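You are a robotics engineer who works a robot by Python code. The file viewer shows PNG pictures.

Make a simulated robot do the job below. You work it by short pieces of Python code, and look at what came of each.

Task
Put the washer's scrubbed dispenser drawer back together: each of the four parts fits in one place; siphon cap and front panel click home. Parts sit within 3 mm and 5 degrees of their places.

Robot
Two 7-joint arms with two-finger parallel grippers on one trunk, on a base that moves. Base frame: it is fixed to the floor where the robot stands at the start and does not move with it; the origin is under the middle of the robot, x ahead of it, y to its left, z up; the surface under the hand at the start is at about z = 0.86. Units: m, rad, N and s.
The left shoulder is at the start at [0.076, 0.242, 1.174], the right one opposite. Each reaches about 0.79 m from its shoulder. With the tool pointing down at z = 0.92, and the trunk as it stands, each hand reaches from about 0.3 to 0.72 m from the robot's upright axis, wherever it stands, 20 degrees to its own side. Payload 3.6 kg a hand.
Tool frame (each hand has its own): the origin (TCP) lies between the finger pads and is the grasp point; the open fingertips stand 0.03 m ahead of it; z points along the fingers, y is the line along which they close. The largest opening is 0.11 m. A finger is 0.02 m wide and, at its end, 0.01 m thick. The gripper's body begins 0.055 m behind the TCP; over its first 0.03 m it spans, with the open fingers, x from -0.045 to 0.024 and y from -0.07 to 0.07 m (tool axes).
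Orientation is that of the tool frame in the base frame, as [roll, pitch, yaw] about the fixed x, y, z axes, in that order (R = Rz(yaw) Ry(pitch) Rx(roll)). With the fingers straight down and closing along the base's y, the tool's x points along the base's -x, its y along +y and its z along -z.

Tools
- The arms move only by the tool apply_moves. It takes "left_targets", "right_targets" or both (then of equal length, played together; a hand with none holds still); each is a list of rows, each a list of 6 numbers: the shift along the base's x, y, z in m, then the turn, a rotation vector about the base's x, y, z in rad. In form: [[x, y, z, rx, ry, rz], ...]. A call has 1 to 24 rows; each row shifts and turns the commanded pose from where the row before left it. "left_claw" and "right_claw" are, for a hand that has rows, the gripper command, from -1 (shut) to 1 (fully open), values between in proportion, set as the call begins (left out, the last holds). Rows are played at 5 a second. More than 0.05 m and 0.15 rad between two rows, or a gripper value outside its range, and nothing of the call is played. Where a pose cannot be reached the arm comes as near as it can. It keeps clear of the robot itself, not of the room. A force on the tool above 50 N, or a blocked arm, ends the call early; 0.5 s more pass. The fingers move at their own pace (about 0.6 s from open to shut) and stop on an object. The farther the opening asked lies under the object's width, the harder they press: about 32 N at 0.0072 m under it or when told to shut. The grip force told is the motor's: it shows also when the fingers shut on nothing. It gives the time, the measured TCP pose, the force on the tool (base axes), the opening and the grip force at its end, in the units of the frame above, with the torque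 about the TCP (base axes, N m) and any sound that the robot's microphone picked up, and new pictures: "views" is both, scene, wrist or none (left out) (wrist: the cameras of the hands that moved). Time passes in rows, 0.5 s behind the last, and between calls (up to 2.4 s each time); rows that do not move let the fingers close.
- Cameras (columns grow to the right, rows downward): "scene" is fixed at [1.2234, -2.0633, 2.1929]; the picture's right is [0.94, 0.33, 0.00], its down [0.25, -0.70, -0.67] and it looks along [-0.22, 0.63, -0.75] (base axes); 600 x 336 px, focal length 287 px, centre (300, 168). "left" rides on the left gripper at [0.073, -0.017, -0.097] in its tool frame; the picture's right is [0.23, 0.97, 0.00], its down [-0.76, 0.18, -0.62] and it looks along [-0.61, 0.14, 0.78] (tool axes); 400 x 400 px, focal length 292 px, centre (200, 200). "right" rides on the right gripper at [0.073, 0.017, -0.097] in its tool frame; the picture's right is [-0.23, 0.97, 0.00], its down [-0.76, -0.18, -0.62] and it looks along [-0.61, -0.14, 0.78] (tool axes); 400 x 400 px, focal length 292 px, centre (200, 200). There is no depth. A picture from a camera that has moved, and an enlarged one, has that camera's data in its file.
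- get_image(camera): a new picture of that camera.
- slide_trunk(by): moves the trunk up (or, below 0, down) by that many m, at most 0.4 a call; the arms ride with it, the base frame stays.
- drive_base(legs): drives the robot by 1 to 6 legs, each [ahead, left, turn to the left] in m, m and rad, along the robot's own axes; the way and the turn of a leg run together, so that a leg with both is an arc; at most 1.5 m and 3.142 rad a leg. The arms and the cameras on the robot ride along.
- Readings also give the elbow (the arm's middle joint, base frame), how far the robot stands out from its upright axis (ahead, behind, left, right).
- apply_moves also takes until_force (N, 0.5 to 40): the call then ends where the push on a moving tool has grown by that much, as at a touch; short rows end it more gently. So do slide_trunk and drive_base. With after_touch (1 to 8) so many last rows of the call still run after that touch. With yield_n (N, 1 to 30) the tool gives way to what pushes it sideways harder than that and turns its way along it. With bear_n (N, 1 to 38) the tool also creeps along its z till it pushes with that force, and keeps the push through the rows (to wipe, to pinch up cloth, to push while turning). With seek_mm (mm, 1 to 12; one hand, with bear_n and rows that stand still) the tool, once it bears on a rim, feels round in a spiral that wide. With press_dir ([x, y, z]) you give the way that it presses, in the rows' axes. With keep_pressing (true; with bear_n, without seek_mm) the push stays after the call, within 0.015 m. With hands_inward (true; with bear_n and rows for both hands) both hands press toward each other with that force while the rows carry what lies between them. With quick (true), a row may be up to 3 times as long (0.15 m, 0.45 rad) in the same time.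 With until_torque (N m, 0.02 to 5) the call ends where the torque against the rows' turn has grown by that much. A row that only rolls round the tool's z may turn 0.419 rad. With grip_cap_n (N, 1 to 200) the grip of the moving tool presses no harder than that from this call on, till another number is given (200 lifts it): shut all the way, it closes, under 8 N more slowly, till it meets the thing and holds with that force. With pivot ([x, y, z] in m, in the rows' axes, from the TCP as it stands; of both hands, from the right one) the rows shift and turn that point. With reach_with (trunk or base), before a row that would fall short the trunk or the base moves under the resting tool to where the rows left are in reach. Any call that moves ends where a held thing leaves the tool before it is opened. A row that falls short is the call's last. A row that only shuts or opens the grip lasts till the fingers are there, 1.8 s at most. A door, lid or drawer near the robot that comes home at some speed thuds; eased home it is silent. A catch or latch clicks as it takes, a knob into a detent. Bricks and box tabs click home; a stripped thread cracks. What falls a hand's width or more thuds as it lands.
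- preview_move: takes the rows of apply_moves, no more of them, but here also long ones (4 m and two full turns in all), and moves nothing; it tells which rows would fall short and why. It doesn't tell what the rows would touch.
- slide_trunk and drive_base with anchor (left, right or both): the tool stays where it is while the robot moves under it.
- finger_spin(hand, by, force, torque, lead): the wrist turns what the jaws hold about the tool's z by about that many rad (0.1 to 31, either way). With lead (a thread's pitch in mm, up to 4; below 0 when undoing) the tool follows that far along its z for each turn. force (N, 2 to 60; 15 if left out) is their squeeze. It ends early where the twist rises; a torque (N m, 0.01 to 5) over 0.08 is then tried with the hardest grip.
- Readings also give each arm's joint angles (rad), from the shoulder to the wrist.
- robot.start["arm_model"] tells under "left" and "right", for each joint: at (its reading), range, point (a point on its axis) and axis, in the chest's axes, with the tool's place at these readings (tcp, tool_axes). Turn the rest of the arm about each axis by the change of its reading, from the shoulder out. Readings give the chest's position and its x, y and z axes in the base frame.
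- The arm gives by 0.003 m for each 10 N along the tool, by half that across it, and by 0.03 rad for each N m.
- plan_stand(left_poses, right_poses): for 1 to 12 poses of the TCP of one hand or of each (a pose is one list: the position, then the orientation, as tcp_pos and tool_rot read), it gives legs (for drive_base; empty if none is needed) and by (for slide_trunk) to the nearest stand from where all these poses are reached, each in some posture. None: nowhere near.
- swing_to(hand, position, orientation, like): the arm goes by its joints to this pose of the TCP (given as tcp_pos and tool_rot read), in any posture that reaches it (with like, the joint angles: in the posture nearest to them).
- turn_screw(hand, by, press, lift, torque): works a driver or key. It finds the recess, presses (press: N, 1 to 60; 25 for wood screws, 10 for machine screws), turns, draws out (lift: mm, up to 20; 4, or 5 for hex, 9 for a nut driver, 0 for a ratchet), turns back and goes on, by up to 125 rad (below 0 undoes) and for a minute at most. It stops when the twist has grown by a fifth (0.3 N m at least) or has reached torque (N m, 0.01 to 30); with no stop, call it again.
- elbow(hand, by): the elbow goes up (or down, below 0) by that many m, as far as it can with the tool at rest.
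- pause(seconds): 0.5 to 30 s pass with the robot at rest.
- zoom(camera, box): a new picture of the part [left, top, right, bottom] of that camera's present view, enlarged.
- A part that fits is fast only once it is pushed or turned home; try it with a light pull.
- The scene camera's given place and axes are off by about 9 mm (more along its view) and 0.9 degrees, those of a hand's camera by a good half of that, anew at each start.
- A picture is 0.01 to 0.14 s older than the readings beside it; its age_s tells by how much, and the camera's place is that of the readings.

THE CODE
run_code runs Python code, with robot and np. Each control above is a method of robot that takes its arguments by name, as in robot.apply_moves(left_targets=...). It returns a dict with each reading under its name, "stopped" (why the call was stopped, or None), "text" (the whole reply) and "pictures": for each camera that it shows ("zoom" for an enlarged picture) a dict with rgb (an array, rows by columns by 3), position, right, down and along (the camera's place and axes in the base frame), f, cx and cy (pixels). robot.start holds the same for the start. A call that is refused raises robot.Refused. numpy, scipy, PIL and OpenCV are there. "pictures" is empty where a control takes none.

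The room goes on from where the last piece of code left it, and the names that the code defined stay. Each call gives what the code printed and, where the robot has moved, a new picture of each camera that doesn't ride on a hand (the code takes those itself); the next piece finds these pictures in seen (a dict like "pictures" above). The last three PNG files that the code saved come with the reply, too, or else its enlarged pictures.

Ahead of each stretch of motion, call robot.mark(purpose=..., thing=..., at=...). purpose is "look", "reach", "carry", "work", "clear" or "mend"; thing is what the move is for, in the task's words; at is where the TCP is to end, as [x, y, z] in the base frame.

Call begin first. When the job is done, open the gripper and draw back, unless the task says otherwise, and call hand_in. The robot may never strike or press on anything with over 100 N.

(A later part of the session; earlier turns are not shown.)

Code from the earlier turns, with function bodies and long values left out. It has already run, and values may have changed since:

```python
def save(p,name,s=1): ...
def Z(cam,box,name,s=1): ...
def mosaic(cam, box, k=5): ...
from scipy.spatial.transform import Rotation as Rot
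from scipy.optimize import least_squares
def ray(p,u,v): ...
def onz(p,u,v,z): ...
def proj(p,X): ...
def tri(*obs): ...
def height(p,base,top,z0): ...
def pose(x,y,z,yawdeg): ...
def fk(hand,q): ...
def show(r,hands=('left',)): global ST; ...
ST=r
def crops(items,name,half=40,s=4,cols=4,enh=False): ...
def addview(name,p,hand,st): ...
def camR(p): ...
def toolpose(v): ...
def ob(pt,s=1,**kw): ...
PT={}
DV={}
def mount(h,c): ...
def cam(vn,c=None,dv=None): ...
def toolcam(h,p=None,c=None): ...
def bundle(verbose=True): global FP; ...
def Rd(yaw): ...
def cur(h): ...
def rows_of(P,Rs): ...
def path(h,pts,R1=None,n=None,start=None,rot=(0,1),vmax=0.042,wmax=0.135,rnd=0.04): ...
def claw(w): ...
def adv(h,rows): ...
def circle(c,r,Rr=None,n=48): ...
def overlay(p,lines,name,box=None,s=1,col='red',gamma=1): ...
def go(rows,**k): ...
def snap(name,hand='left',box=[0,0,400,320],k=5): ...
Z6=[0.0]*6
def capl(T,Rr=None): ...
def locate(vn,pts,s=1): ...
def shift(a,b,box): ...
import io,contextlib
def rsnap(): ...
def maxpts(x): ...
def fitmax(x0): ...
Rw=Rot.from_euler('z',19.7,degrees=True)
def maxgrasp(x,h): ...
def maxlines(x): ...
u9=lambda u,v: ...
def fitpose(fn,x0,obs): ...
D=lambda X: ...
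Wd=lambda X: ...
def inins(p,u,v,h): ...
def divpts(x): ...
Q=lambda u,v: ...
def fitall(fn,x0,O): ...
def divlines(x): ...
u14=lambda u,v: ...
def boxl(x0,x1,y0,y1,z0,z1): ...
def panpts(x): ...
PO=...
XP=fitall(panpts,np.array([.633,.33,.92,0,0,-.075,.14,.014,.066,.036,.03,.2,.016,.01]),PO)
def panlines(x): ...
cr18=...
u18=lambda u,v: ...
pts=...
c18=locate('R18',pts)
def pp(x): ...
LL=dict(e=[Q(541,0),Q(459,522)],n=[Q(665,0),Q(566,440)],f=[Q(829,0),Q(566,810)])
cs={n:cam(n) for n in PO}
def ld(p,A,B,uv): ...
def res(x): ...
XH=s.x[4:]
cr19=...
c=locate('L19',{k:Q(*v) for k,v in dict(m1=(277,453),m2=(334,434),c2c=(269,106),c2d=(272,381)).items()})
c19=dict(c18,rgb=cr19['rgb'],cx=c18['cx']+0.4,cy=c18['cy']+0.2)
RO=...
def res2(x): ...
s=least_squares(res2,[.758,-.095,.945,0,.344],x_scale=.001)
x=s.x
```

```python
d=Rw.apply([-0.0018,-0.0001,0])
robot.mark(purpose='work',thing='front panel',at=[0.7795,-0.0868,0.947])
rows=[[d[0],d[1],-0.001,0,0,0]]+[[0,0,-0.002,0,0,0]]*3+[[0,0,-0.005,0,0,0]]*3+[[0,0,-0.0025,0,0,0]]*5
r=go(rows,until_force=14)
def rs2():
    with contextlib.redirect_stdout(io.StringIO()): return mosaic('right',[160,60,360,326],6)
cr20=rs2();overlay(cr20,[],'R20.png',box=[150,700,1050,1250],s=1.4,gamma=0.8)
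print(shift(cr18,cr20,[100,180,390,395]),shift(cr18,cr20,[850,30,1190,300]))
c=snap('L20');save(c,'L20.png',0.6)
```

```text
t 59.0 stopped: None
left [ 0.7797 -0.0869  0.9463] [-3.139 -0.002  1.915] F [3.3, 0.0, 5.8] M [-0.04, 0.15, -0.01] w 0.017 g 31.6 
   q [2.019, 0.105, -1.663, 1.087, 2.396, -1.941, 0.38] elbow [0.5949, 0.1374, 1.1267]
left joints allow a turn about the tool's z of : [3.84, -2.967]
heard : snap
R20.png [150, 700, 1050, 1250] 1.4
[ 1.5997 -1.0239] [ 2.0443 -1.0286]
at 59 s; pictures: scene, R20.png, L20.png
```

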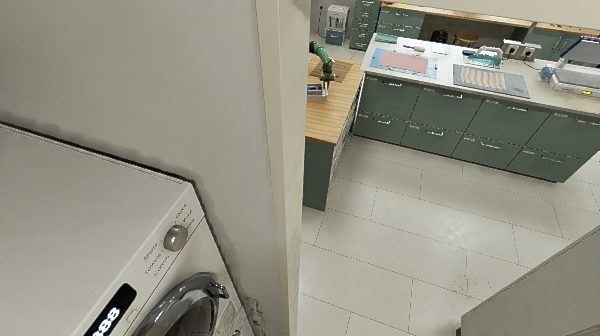

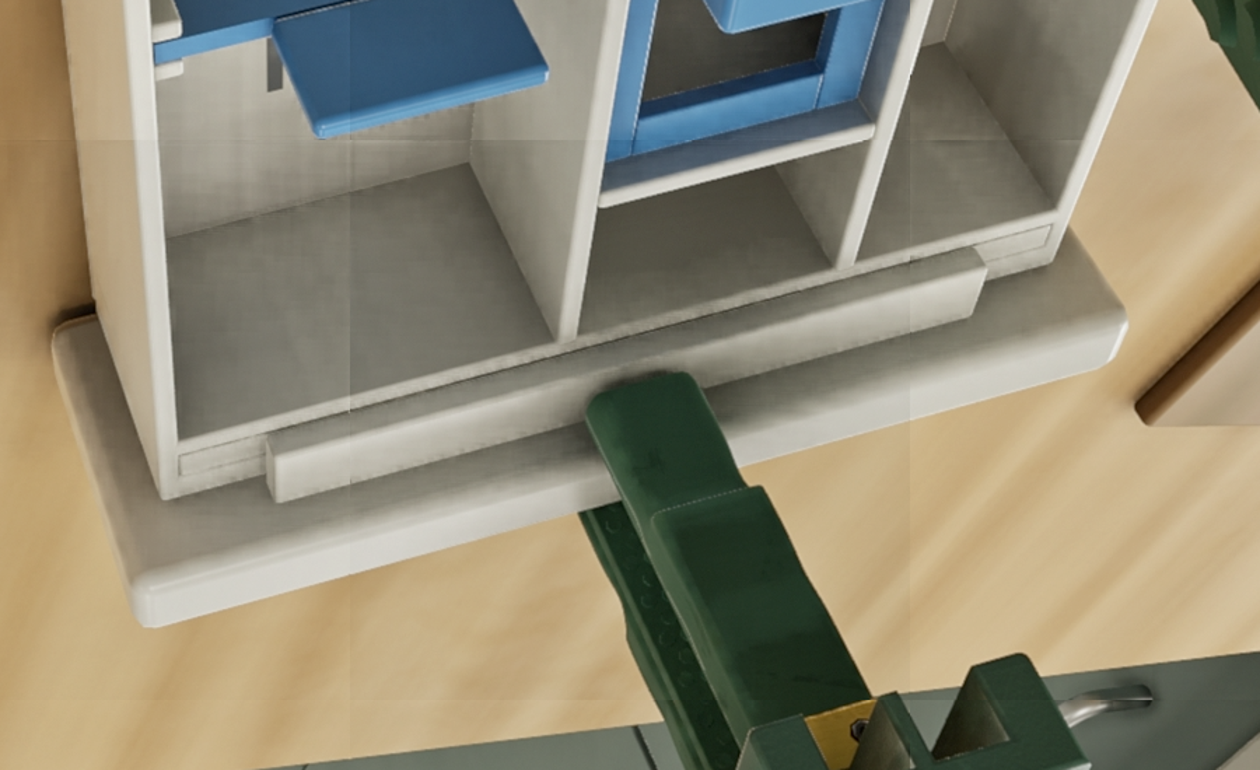

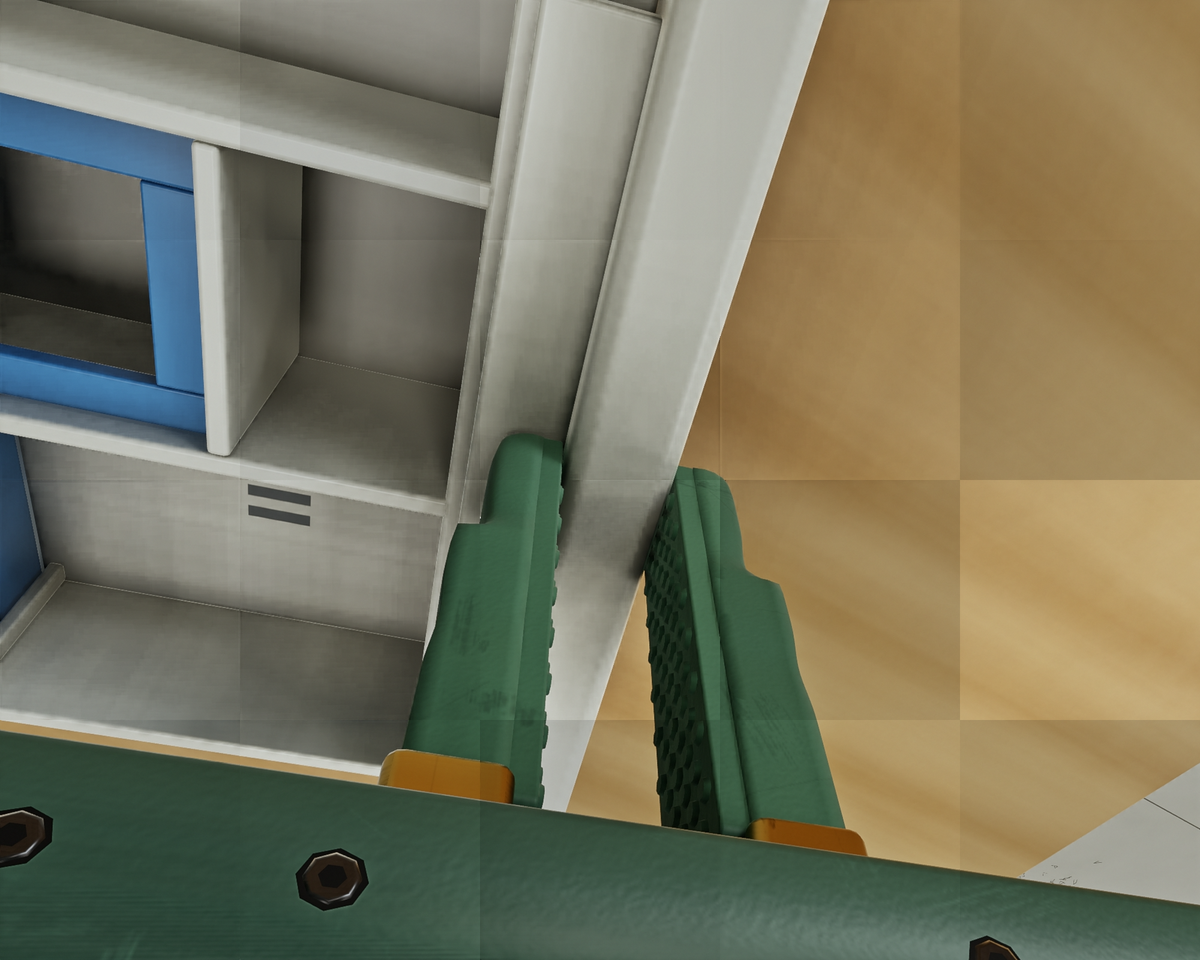

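```python
robot.mark(purpose='work',thing='front panel',at=[0.78,-0.087,0.948])
r=go([[0.0004,0,0.0035,0,0,0],[0,0,0.003,0,0,0],Z6,Z6,Z6])
cr21=rs2();overlay(cr21,[],'R21.png',box=[150,700,1050,1250],s=1.4,gamma=0.8)
print('rear',shift(cr20,cr21,[100,180,390,395]),'drawer front',shift(cr20,cr21,[410,805,570,935]),'panel corner',shift(cr20,cr21,[225,1090,330,1170]))
c=snap('L21');print('drawer seen from hand',shift(cam('L20'),c,[410,410,790,790]))
```

```text
t 60.3 stopped: None
left [ 0.7797 -0.0864  0.9489] [ 3.137 -0.002  1.914] F [0.1, -0.1, -3.4] M [0.13, -0.22, -0.01] w 0.0173 g 32.0 
   q [2.025, 0.103, -1.663, 1.087, 2.396, -1.944, 0.382] elbow [0.5911, 0.1354, 1.128]
left_mean force : [-0.07, -0.26, -4.12]
right_mean force : [0.05, 0.11, -0.06]
left joints allow a turn about the tool's z of : [3.84, -2.967]
R21.png [150, 700, 1050, 1250] 1.4
rear [0.279  6.2279] drawer front [3.1885 5.9463] panel corner [ 1.8242 11.0914]
drawer seen from hand [0.1375 0.0573]
at 60 s; pictures: scene, R21.png
```

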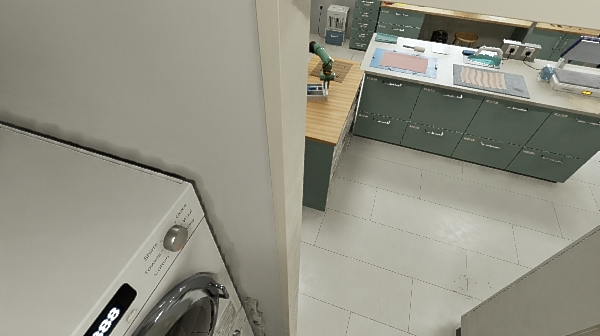

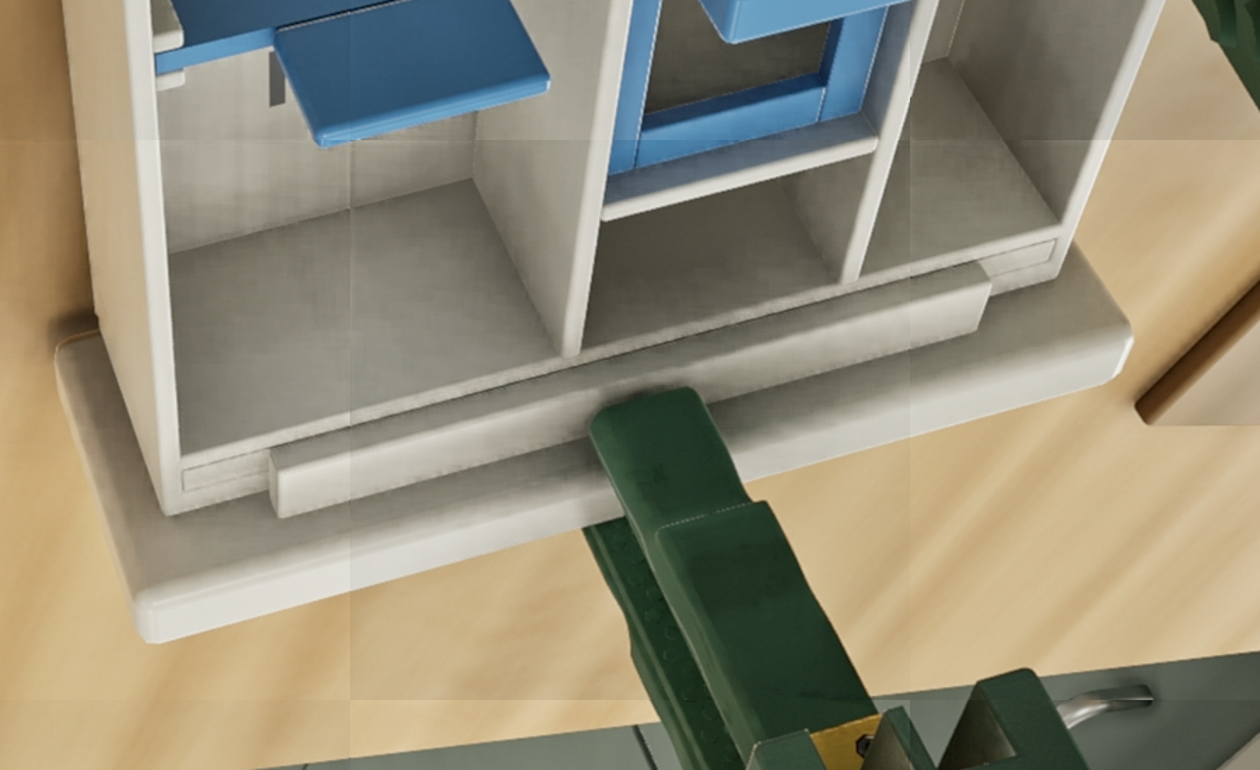

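```python
tg=[0.69,-0.03,1.09]
robot.mark(purpose='clear',thing='front panel',at=tg)
go([[0,0,-0.0038,0,0,0]])
p0=cur('left')[0]
go([Z6]+path('left',[[p0[0],p0[1],1.0],tg]),left_claw=claw(0.07))
c=snap('L22');cr22=rs2();addview('R22',cr22,'right',ST)
save(c,'L22.png',0.6);overlay(cr22,[],'R22.png',box=[0,0,1200,1200],s=1,gamma=0.9)
Z('scene',[300,50,356,106],'zs.png',1.5);print(ST['text'][-200:])
```

```text
t 61.0 stopped: None
left [ 0.78   -0.0864  0.9463] [-3.137  0.     1.925] F [0.7, -0.1, 0.5] M [-0.11, 0.15, -0.02] w 0.0173 g 31.9 
   q [2.018, 0.103, -1.663, 1.08, 2.4, -1.944, 0.384] elbow [0.5911, 0.1343, 1.1231]
left joints allow a turn about the tool's z of : [3.84, -2.967]
t 63.5 stopped: None
left [ 0.6887 -0.031   1.088 ] [-3.135  0.     1.926] F [0.3, 0.2, -0.1] M [0.02, -0.01, -0.02] w 0.0703 g 0.1 
   q [2.382, 0.361, -1.677, 1.487, 2.798, -2.107, 0.635] elbow [0.5449, 0.2175, 1.2251]
left joints allow a turn about the tool's z of : [4.014, -2.443]
R22.png [0, 0, 1200, 1200] 1
g: [0.1694, -0.1068, 0.005]
stands out: [0.579, 0.318, 0.391, 0.582]
chest position: [0.2661, -0.1111, 1.0779]
chest axes: [[0.9647, 0.0008, -0.2632], [-0.0007, 1.0, 0.0001], [0.2632, 0.0001, 0.9647]]
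at 64 s; pictures: scene, L22.png, R22.png, zs.png
```

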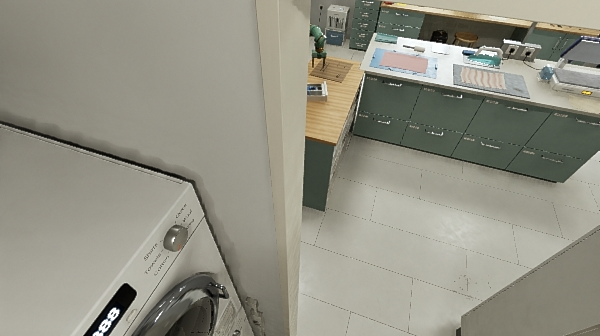

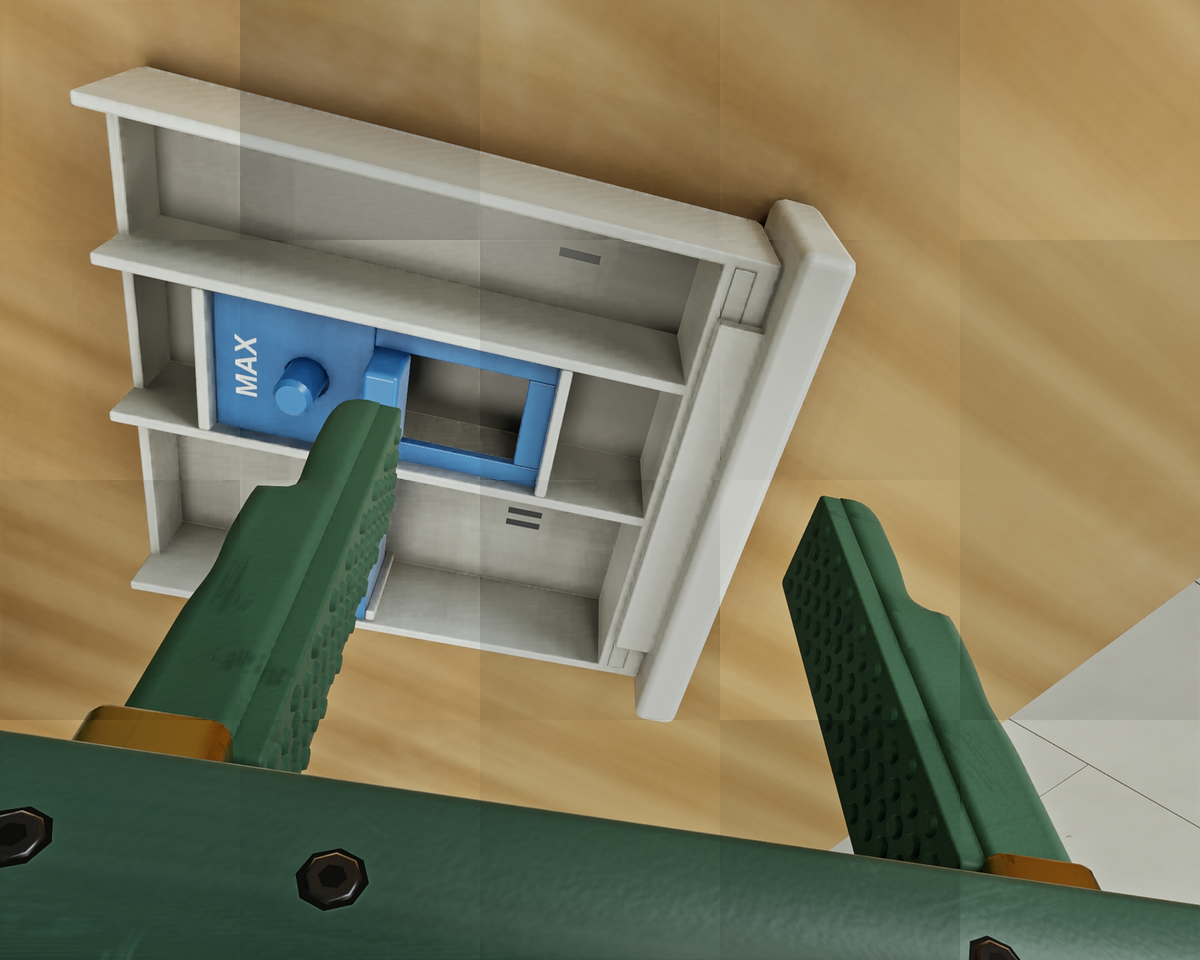

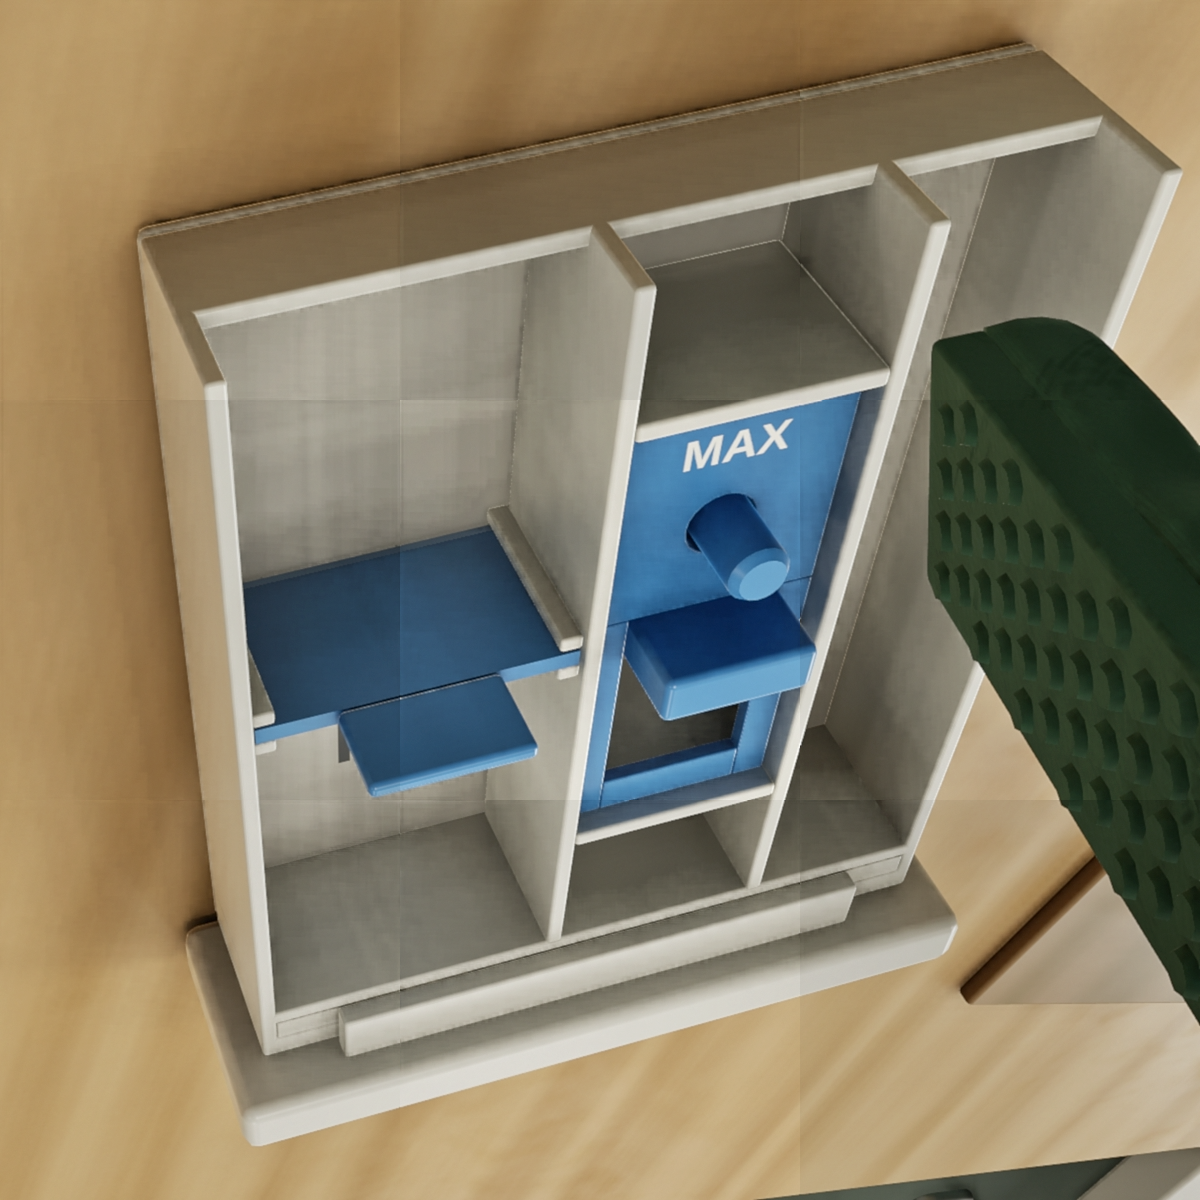

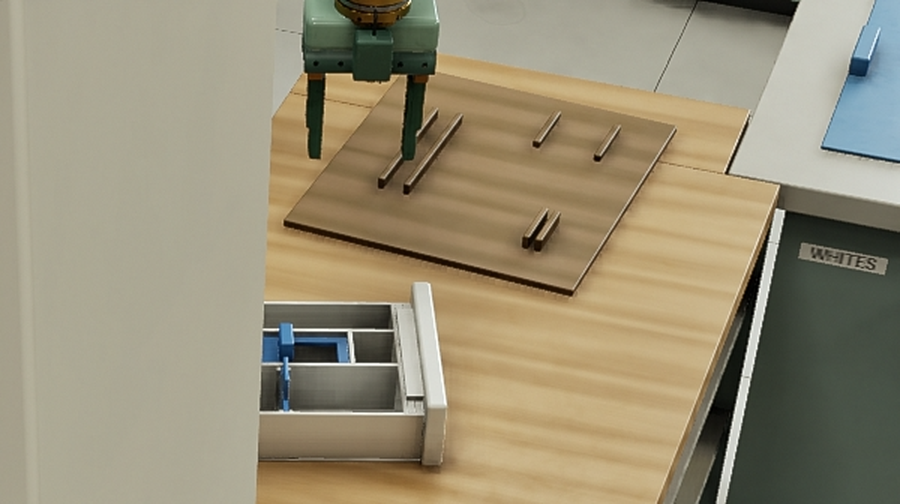

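```python
def loc2(vn,pts):
    X=np.array([PT[k] for k in pts]);uv=np.array(list(pts.values()),float)
    r=least_squares(lambda d:np.r_[((proj(cam(vn,dv=d),X)-uv)/1.3).ravel(),d/[.004,.004,.0007,.001,.001,.02]],np.zeros(6),x_scale=0.001,loss='soft_l1');DV[vn]=r.x;print(vn,r.x*1000,np.abs(r.fun[:-6]).max()*1.3);return cam(vn)
a=loc2('L22',{k:Q(*v) for k,v in dict(nl=(70,92),nr=(131,587),m1=(505,525),m2=(543,512),i1=(561,247),i2=(599,266),fli=(757,272),fri=(623,668),c2c=(574,372),c2d=(545,497)).items()})
b=loc2('R22',dict(fr=(265,1056),fri=(277,1038),frn=(276,1024),nr=(204,385),nl=(1182,168),c1d=(636,443),c1c=(887,384),c2c=(773,794),c2d=(577,845),fl=(902,882)))
for n,l,r_ in (('cap top',(292,400),(763,579)),('insert window corner',(529,380),(733,740)),('insert window corner 2',(514,464),(607,772)),('panel ledge L',(720,324),(856,890)),('panel ledge R',(617,647),(346,1020))):
    X,e=tri((a,*Q(*l)),(b,*r_));print(n,D(X),e)
print('divider top',[D(onz(b,*uv,0.9078)) for uv in ((256,736),(580,658))])
```

```text
L22 [ 1.6797  1.808  -0.7756  0.083  -0.9057 -6.2021] 3.8086763660712397
R22 [-0.3469  2.5764 -0.1839 -0.1321  0.5883 -6.4114] 1.6344809300318275
cap top [ -0.   -0.1 920.2] [0.25, 0.25]
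insert window corner [ 74.5  15.9 900.4] [0.45, 0.45]
insert window corner 2 [ 74.5 -16.8 901.1] [1.27, 1.27]
panel ledge L [130.2  53.9 914.6] [0.54, 0.54]
panel ledge R [130.5 -84.9 913.3] [0.67, 0.67]
divider top [array([  23. , -100.9,  907.8]), array([ 23.7, -30.6, 907.8])]
at 64 s; pictures: none, as the robot has not moved
```

Request:
hand_in()

```text
Handed in.
```

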